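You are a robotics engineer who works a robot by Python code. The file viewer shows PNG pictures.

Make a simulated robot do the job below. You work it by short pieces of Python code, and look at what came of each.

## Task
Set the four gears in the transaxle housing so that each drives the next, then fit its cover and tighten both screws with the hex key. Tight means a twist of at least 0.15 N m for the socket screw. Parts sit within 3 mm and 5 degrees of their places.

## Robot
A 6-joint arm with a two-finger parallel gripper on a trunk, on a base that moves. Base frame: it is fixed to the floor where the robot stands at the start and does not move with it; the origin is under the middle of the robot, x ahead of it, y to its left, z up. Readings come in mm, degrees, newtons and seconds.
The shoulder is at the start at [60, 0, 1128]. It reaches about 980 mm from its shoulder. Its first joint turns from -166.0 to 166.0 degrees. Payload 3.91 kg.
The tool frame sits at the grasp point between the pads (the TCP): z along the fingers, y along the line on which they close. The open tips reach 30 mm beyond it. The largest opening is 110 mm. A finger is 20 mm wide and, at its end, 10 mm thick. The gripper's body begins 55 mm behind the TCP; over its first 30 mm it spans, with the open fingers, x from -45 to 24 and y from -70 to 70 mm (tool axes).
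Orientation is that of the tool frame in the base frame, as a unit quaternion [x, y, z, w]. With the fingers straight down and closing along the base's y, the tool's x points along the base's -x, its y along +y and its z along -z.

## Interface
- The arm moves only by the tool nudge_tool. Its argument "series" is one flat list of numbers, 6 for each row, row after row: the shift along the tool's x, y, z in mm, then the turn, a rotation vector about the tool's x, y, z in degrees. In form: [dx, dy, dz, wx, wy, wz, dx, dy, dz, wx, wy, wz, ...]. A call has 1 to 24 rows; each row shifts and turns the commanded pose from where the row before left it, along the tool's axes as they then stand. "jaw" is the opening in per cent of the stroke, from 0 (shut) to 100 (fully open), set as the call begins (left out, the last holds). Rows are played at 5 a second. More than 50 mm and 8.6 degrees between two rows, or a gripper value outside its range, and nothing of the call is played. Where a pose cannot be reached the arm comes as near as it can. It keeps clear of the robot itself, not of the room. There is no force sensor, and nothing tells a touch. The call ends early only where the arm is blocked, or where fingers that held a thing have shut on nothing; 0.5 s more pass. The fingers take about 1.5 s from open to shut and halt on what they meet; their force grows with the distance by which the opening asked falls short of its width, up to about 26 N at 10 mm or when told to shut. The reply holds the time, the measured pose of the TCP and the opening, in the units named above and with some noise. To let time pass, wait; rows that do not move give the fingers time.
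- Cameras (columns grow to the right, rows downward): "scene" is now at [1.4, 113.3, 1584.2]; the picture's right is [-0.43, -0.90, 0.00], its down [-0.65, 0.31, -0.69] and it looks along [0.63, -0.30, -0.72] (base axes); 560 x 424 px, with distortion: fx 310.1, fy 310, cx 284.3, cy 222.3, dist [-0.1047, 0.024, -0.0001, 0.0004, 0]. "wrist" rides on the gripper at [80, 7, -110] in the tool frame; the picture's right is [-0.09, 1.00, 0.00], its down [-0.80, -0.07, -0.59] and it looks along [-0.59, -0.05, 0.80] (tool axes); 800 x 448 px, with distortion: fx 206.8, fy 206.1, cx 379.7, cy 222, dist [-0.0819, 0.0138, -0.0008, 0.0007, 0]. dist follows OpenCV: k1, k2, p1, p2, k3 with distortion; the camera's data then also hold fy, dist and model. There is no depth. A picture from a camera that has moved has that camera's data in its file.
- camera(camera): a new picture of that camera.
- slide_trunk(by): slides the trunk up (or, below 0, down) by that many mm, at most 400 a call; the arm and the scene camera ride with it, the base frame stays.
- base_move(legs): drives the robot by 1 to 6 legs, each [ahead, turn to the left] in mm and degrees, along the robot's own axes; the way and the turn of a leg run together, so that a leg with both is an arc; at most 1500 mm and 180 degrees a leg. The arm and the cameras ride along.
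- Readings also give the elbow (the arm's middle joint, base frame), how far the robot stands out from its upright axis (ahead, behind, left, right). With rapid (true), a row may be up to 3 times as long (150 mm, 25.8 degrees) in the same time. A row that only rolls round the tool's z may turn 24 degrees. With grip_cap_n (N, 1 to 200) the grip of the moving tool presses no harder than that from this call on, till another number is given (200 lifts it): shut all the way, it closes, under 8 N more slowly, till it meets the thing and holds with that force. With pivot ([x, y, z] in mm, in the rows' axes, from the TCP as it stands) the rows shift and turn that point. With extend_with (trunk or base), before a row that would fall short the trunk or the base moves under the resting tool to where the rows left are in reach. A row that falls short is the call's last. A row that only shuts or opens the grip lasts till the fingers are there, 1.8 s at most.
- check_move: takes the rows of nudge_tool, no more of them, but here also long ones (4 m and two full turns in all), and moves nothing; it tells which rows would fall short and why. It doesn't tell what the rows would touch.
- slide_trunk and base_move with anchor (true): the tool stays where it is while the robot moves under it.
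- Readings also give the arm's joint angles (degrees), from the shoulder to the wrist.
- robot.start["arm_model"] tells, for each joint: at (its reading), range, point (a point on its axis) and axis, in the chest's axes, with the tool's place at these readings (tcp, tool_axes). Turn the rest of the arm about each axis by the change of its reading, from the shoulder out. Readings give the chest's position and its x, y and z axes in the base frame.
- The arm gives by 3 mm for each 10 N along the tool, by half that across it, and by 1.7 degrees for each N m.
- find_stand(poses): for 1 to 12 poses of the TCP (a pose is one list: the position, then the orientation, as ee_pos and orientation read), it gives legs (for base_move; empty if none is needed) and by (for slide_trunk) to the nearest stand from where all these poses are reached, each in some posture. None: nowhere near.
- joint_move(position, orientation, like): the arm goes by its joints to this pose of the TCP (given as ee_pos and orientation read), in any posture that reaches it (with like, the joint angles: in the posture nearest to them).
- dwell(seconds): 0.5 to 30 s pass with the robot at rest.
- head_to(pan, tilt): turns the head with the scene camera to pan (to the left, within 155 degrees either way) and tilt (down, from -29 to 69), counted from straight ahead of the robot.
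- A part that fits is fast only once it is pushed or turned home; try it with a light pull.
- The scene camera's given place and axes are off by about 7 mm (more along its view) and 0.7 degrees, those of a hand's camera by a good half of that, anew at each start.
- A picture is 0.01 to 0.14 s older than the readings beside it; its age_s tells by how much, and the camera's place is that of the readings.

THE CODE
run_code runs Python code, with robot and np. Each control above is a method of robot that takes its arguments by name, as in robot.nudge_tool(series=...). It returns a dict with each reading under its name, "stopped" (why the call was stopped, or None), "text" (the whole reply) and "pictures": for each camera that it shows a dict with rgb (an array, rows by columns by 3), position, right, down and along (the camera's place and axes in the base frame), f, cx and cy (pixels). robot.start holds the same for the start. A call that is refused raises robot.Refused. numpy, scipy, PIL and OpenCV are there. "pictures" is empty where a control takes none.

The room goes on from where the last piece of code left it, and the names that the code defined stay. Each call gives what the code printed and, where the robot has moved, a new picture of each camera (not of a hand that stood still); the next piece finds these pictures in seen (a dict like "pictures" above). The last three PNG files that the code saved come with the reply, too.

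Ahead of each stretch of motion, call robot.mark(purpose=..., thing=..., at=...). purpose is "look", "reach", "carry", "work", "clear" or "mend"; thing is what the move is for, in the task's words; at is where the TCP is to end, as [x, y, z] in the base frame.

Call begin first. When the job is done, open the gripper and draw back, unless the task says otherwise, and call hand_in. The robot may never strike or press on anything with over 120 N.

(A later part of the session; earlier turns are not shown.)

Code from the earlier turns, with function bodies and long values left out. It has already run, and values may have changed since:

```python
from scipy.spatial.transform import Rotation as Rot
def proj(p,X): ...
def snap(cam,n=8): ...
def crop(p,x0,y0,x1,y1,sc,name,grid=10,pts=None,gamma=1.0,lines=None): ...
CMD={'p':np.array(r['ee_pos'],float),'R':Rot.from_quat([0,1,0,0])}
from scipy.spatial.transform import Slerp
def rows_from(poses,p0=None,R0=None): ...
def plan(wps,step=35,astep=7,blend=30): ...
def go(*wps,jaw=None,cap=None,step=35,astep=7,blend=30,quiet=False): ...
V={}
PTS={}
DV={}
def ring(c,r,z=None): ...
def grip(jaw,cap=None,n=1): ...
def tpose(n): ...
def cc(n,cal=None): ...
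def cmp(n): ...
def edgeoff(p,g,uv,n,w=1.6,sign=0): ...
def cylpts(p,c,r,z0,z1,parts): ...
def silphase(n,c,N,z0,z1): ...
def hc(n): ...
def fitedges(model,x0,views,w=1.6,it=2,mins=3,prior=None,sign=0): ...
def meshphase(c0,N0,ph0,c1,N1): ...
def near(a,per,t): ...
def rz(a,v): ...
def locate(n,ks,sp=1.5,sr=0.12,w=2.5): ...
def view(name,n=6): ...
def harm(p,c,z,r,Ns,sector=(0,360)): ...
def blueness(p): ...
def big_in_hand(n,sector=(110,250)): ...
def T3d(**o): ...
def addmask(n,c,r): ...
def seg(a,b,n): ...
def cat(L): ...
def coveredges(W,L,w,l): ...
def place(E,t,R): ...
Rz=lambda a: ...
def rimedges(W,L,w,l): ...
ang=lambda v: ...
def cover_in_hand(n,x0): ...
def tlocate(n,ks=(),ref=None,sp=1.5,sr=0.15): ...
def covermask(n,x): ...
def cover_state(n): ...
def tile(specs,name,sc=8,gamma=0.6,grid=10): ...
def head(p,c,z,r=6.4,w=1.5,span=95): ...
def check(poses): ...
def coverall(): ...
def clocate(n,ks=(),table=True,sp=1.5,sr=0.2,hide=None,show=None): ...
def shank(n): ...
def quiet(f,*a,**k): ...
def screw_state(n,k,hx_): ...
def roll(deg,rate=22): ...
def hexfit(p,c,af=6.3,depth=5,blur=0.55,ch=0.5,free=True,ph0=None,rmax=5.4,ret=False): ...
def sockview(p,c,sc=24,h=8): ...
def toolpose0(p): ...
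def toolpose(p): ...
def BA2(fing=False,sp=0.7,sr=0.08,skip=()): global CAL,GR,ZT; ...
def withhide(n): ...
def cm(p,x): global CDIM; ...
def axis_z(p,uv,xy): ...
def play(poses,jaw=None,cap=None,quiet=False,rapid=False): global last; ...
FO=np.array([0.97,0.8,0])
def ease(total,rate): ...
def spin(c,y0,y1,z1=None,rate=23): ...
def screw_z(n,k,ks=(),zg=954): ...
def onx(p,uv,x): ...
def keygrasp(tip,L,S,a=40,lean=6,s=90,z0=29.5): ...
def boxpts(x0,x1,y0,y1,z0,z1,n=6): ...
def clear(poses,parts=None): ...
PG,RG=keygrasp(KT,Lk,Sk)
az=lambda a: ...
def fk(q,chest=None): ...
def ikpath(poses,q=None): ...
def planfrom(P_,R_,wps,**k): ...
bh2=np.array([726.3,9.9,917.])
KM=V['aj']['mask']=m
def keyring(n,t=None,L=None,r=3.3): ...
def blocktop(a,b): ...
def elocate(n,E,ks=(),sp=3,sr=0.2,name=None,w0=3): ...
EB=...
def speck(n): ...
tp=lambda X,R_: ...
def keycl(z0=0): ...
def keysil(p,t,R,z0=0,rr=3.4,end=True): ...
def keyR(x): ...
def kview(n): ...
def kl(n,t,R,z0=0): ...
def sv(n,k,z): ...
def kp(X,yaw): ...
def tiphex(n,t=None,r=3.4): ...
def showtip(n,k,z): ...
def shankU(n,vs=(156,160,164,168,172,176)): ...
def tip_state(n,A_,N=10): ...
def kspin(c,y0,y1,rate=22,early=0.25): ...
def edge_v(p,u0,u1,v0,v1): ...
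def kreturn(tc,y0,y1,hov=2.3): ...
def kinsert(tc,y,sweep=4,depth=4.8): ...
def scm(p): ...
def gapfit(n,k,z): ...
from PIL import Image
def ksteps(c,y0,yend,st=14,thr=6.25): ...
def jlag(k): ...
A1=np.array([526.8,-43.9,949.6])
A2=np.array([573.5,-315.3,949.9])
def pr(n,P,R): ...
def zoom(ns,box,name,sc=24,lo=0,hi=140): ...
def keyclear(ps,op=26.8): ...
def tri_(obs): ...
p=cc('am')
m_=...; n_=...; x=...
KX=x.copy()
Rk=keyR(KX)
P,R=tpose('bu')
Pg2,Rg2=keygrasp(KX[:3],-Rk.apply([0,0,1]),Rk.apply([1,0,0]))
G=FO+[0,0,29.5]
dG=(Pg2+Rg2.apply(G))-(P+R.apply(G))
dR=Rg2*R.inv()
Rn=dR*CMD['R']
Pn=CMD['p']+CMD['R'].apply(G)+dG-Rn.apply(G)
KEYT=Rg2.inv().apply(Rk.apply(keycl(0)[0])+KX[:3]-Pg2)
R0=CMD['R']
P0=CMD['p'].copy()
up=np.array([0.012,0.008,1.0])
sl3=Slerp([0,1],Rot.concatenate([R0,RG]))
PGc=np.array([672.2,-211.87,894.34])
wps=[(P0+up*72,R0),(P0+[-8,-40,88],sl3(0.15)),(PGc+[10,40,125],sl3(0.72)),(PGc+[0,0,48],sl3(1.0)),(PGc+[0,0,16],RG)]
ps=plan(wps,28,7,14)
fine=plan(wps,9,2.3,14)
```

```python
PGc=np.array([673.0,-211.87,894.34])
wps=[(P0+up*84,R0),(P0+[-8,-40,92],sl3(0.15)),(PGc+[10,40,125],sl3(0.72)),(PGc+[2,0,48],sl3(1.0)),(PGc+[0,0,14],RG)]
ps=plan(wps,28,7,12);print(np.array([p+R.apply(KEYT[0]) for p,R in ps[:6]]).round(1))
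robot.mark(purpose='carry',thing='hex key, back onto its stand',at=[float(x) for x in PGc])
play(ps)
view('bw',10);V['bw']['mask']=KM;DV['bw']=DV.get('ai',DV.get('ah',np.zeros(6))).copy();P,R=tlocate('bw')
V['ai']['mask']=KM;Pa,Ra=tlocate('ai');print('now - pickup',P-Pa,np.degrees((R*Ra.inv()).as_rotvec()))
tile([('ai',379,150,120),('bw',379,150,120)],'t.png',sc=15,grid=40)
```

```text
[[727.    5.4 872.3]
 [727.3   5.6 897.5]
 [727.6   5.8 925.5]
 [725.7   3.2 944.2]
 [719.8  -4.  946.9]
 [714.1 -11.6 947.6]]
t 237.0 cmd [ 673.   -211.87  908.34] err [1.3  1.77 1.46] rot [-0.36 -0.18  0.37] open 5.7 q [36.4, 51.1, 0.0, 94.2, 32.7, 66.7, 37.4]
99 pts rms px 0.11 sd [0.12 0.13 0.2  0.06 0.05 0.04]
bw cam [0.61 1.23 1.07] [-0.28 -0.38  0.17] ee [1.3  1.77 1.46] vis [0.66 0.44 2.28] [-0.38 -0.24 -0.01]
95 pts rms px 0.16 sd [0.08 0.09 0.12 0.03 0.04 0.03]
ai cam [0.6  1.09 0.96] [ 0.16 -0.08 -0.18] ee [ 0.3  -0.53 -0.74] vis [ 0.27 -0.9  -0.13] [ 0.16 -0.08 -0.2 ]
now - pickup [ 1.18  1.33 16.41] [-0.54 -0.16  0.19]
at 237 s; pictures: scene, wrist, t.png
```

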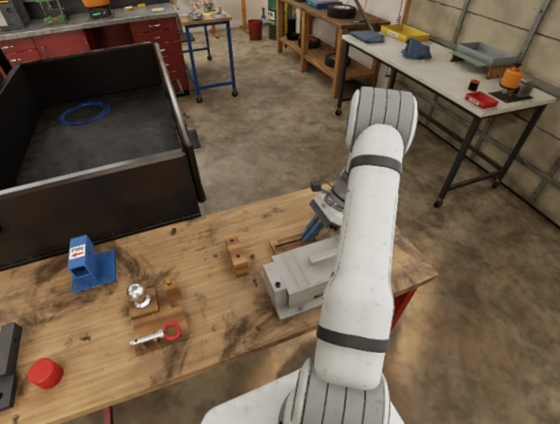

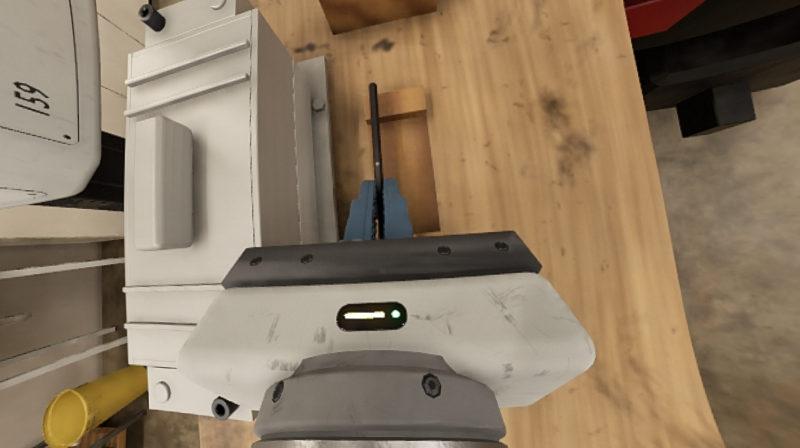

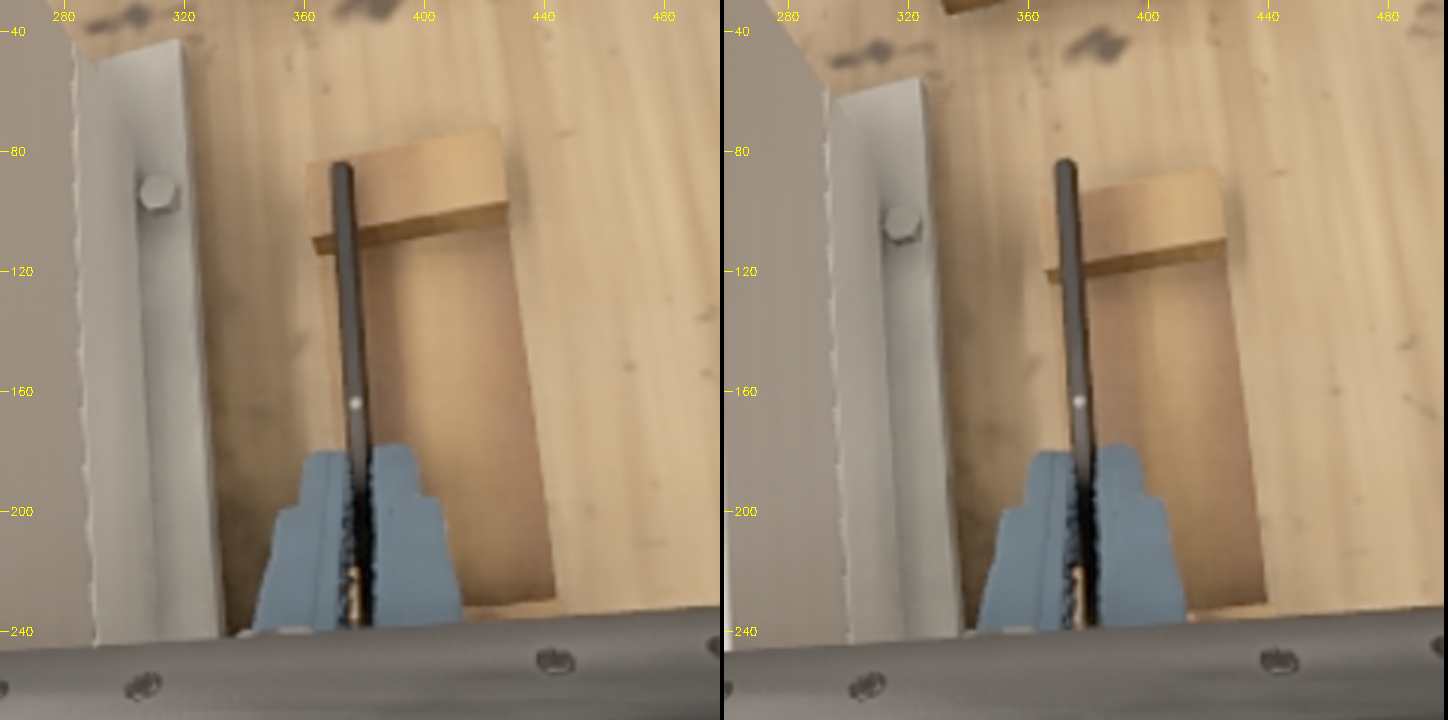

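```python
PD=CMD['p']+[-0.3,-1.4,-14.8]
robot.mark(purpose='carry',thing='hex key, back onto its stand',at=[float(x) for x in PD])
go((PD,RG),step=8)
assert last['ee_pos'][2]<896.5
PU=PD+[12,-5,165]
robot.mark(purpose='clear',thing='hex key, let go on its stand',at=[float(x) for x in PU])
grip(15)
ps=plan([(PD+[1,-3,45],RG),(PU,RG)],26,7,12);clear(ps)
play(ps)
view('bx',12)
Image.fromarray(np.clip(V['bx']['rgb'],0,255).astype(np.uint8)).resize((1600,896),Image.LANCZOS).save('w.png')
s=snap('scene',10);crop(s,100,160,460,360,4,'s.png',grid=40)
```

```text
t 238.1 cmd [ 672.7  -213.27  893.54] err [0.7  1.87 1.66] rot [-0.2  -0.25  0.08] open 5.7 q [36.6, 52.7, 0.0, 93.7, 32.8, 65.8, 36.7]
t 238.9 cmd [ 672.7  -213.27  893.54] err [0.9  1.77 1.26] rot [-0.04  0.28  0.26] open 16.7 q [36.5, 53.0, 0.0, 93.3, 32.6, 66.3, 37.2]
[((8.3, 0), ('body', 'cover')), ((9.4, 0), ('rail', 'cover')), ((25.3, 0), ('body', 'lugs')), ((26.9, 0), ('rail', 'lugs'))]
t 240.9 cmd [ 684.7  -218.27 1058.54] err [0.4  2.07 2.36] rot [-0.08  0.16  0.13] open 16.7 q [36.2, 38.2, 0.0, 90.4, 30.0, 81.3, 46.9]
at 241 s; pictures: scene, wrist, w.png, s.png
```

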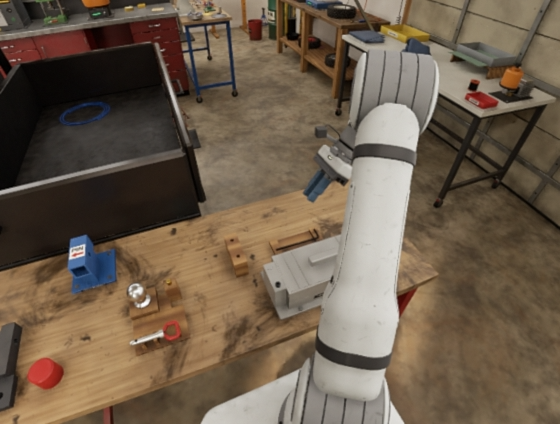

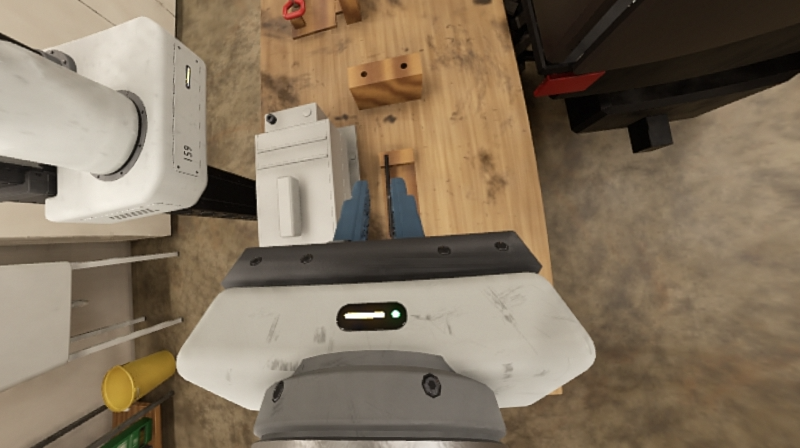

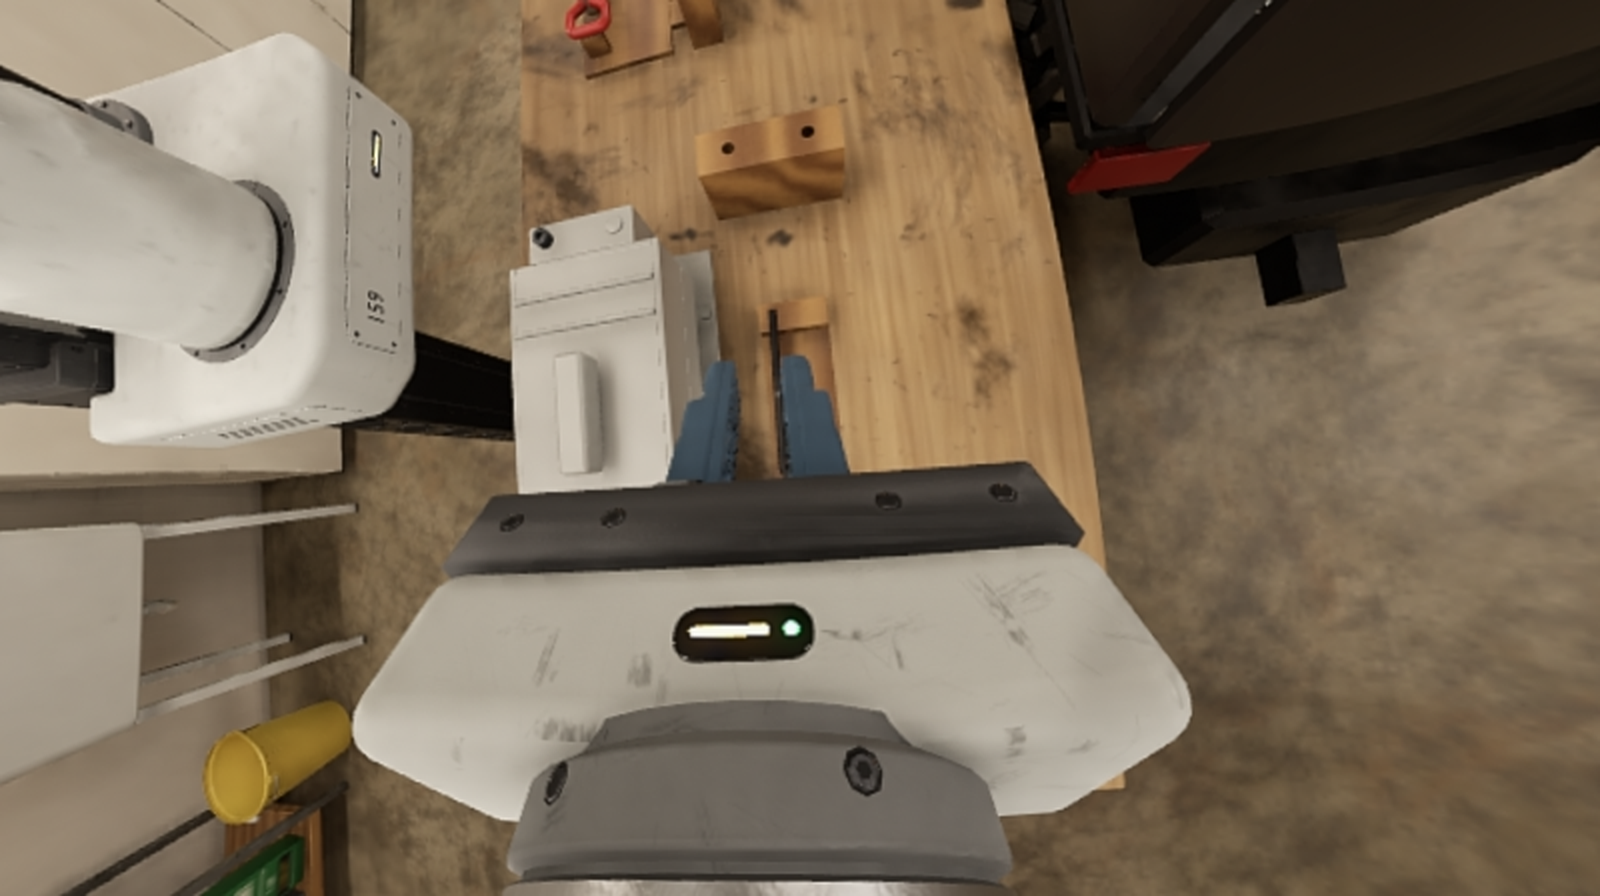

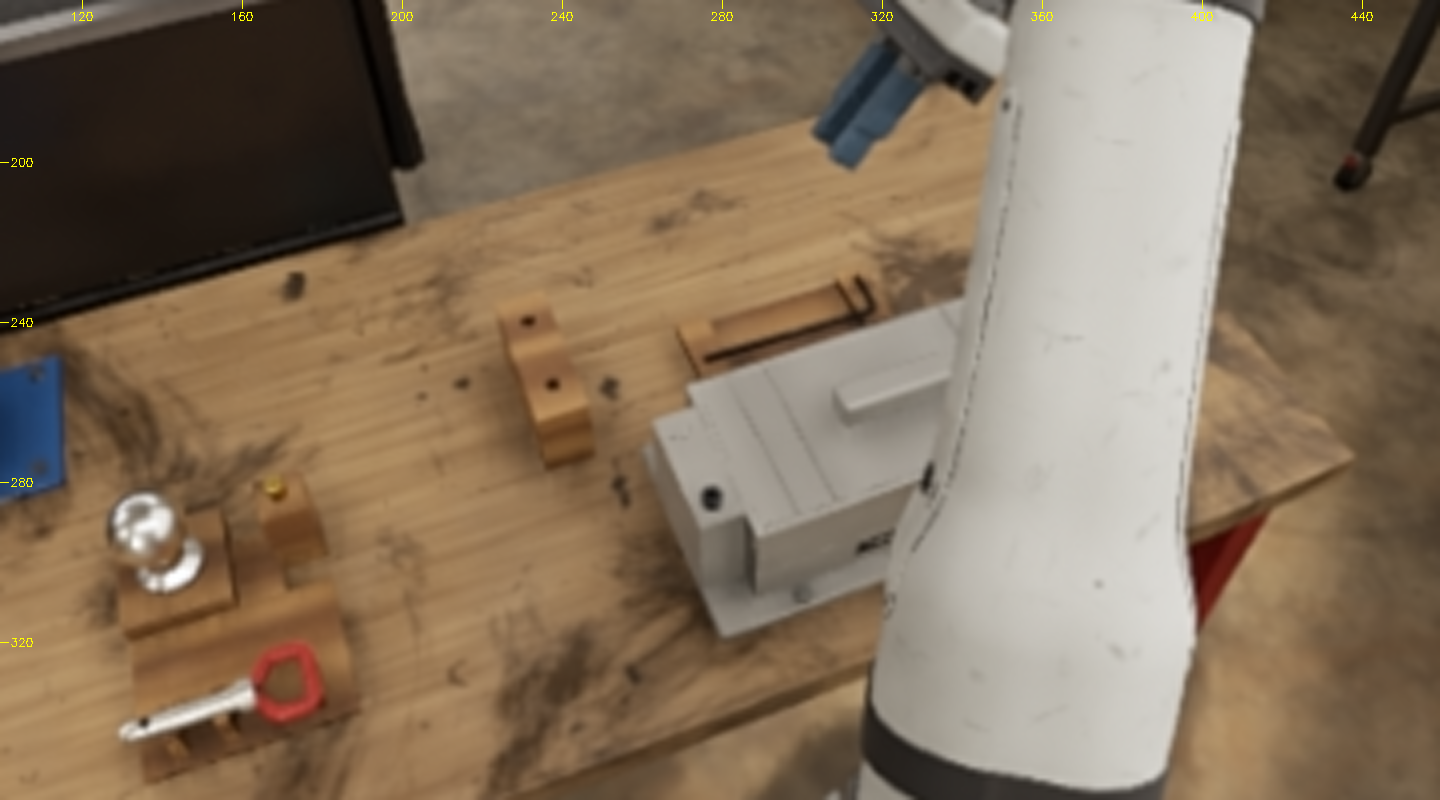

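```python
sp=[]
for n,A_ in (('bu',A1),('bu',A2),('bw',A1),('bw',A2)):
    p=cc(n);uv=proj(p,np.r_[A_[:2],945.6])[0];sp.append((n,uv[0],uv[1],22,[proj(p,ring(A_[:2],6.5,949.6)),proj(p,ring(A_[:2],6.5,941.6))] if n=='bw' else None))
tile(sp,'t.png',sc=8)
sp=[]
for n,A_ in (('am',A1),('am',A2),('ag',A1),('ag',A2)):
    p=cc(n);uv=proj(p,np.r_[A_[:2],945.6])[0];sp.append((n,uv[0],uv[1],22,[proj(p,ring(A_[:2],6.5,949.6)),proj(p,ring(A_[:2],6.5,941.6))] if n=='ag' else None))
tile(sp,'t_before.png',sc=8)
Image.fromarray(np.hstack([robot.start['pictures']['scene']['rgb'],np.clip(s['rgb'],0,255).astype(np.uint8)])).resize((1680,636),Image.LANCZOS).save('s.png')
```

```text
at 241 s; pictures: t.png, t_before.png, s.png
```

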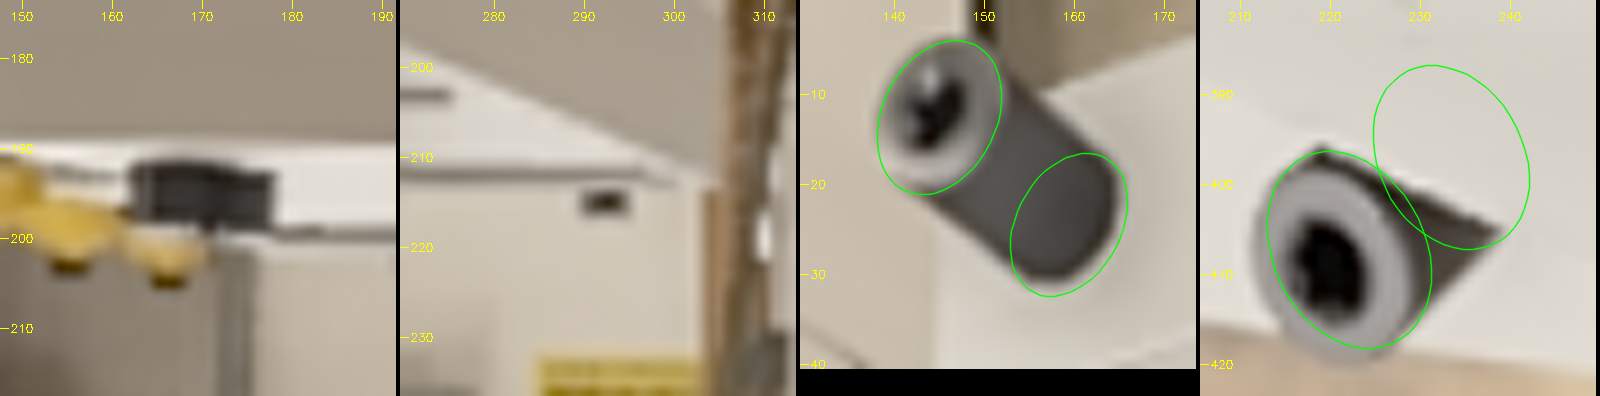

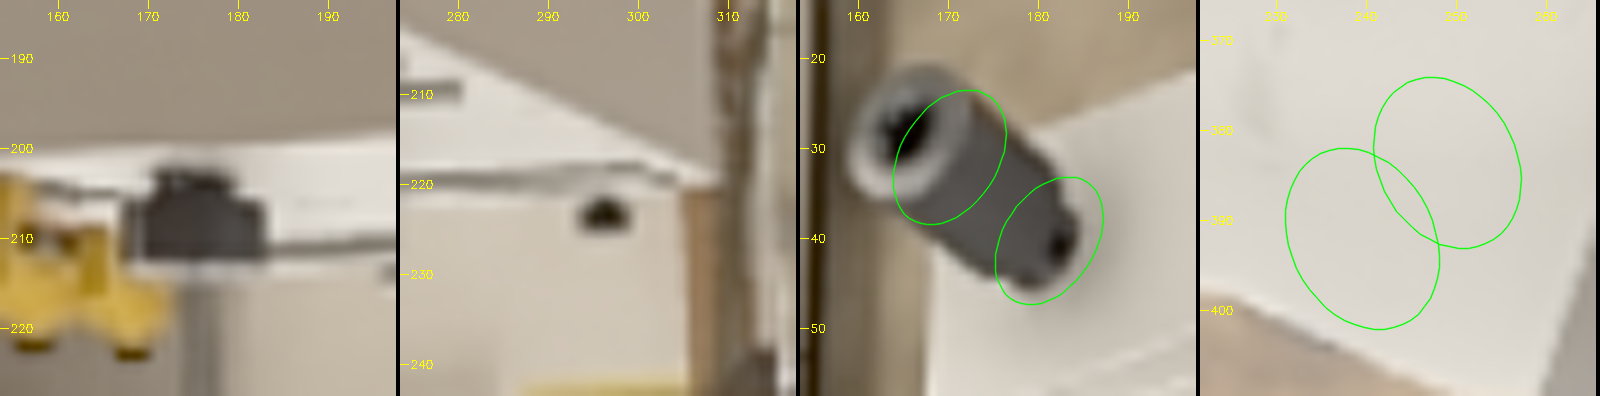

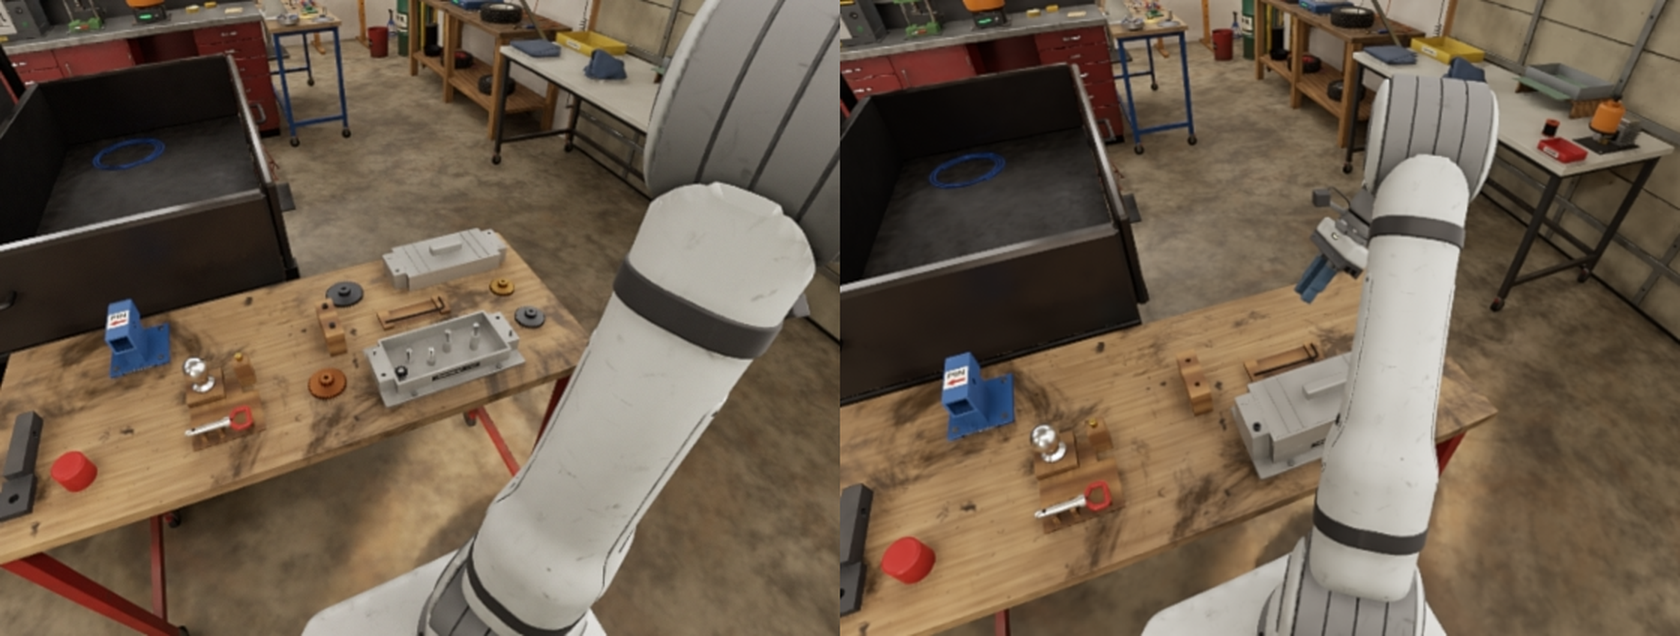

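Request:
hand_in()

```text
Handed in.
```

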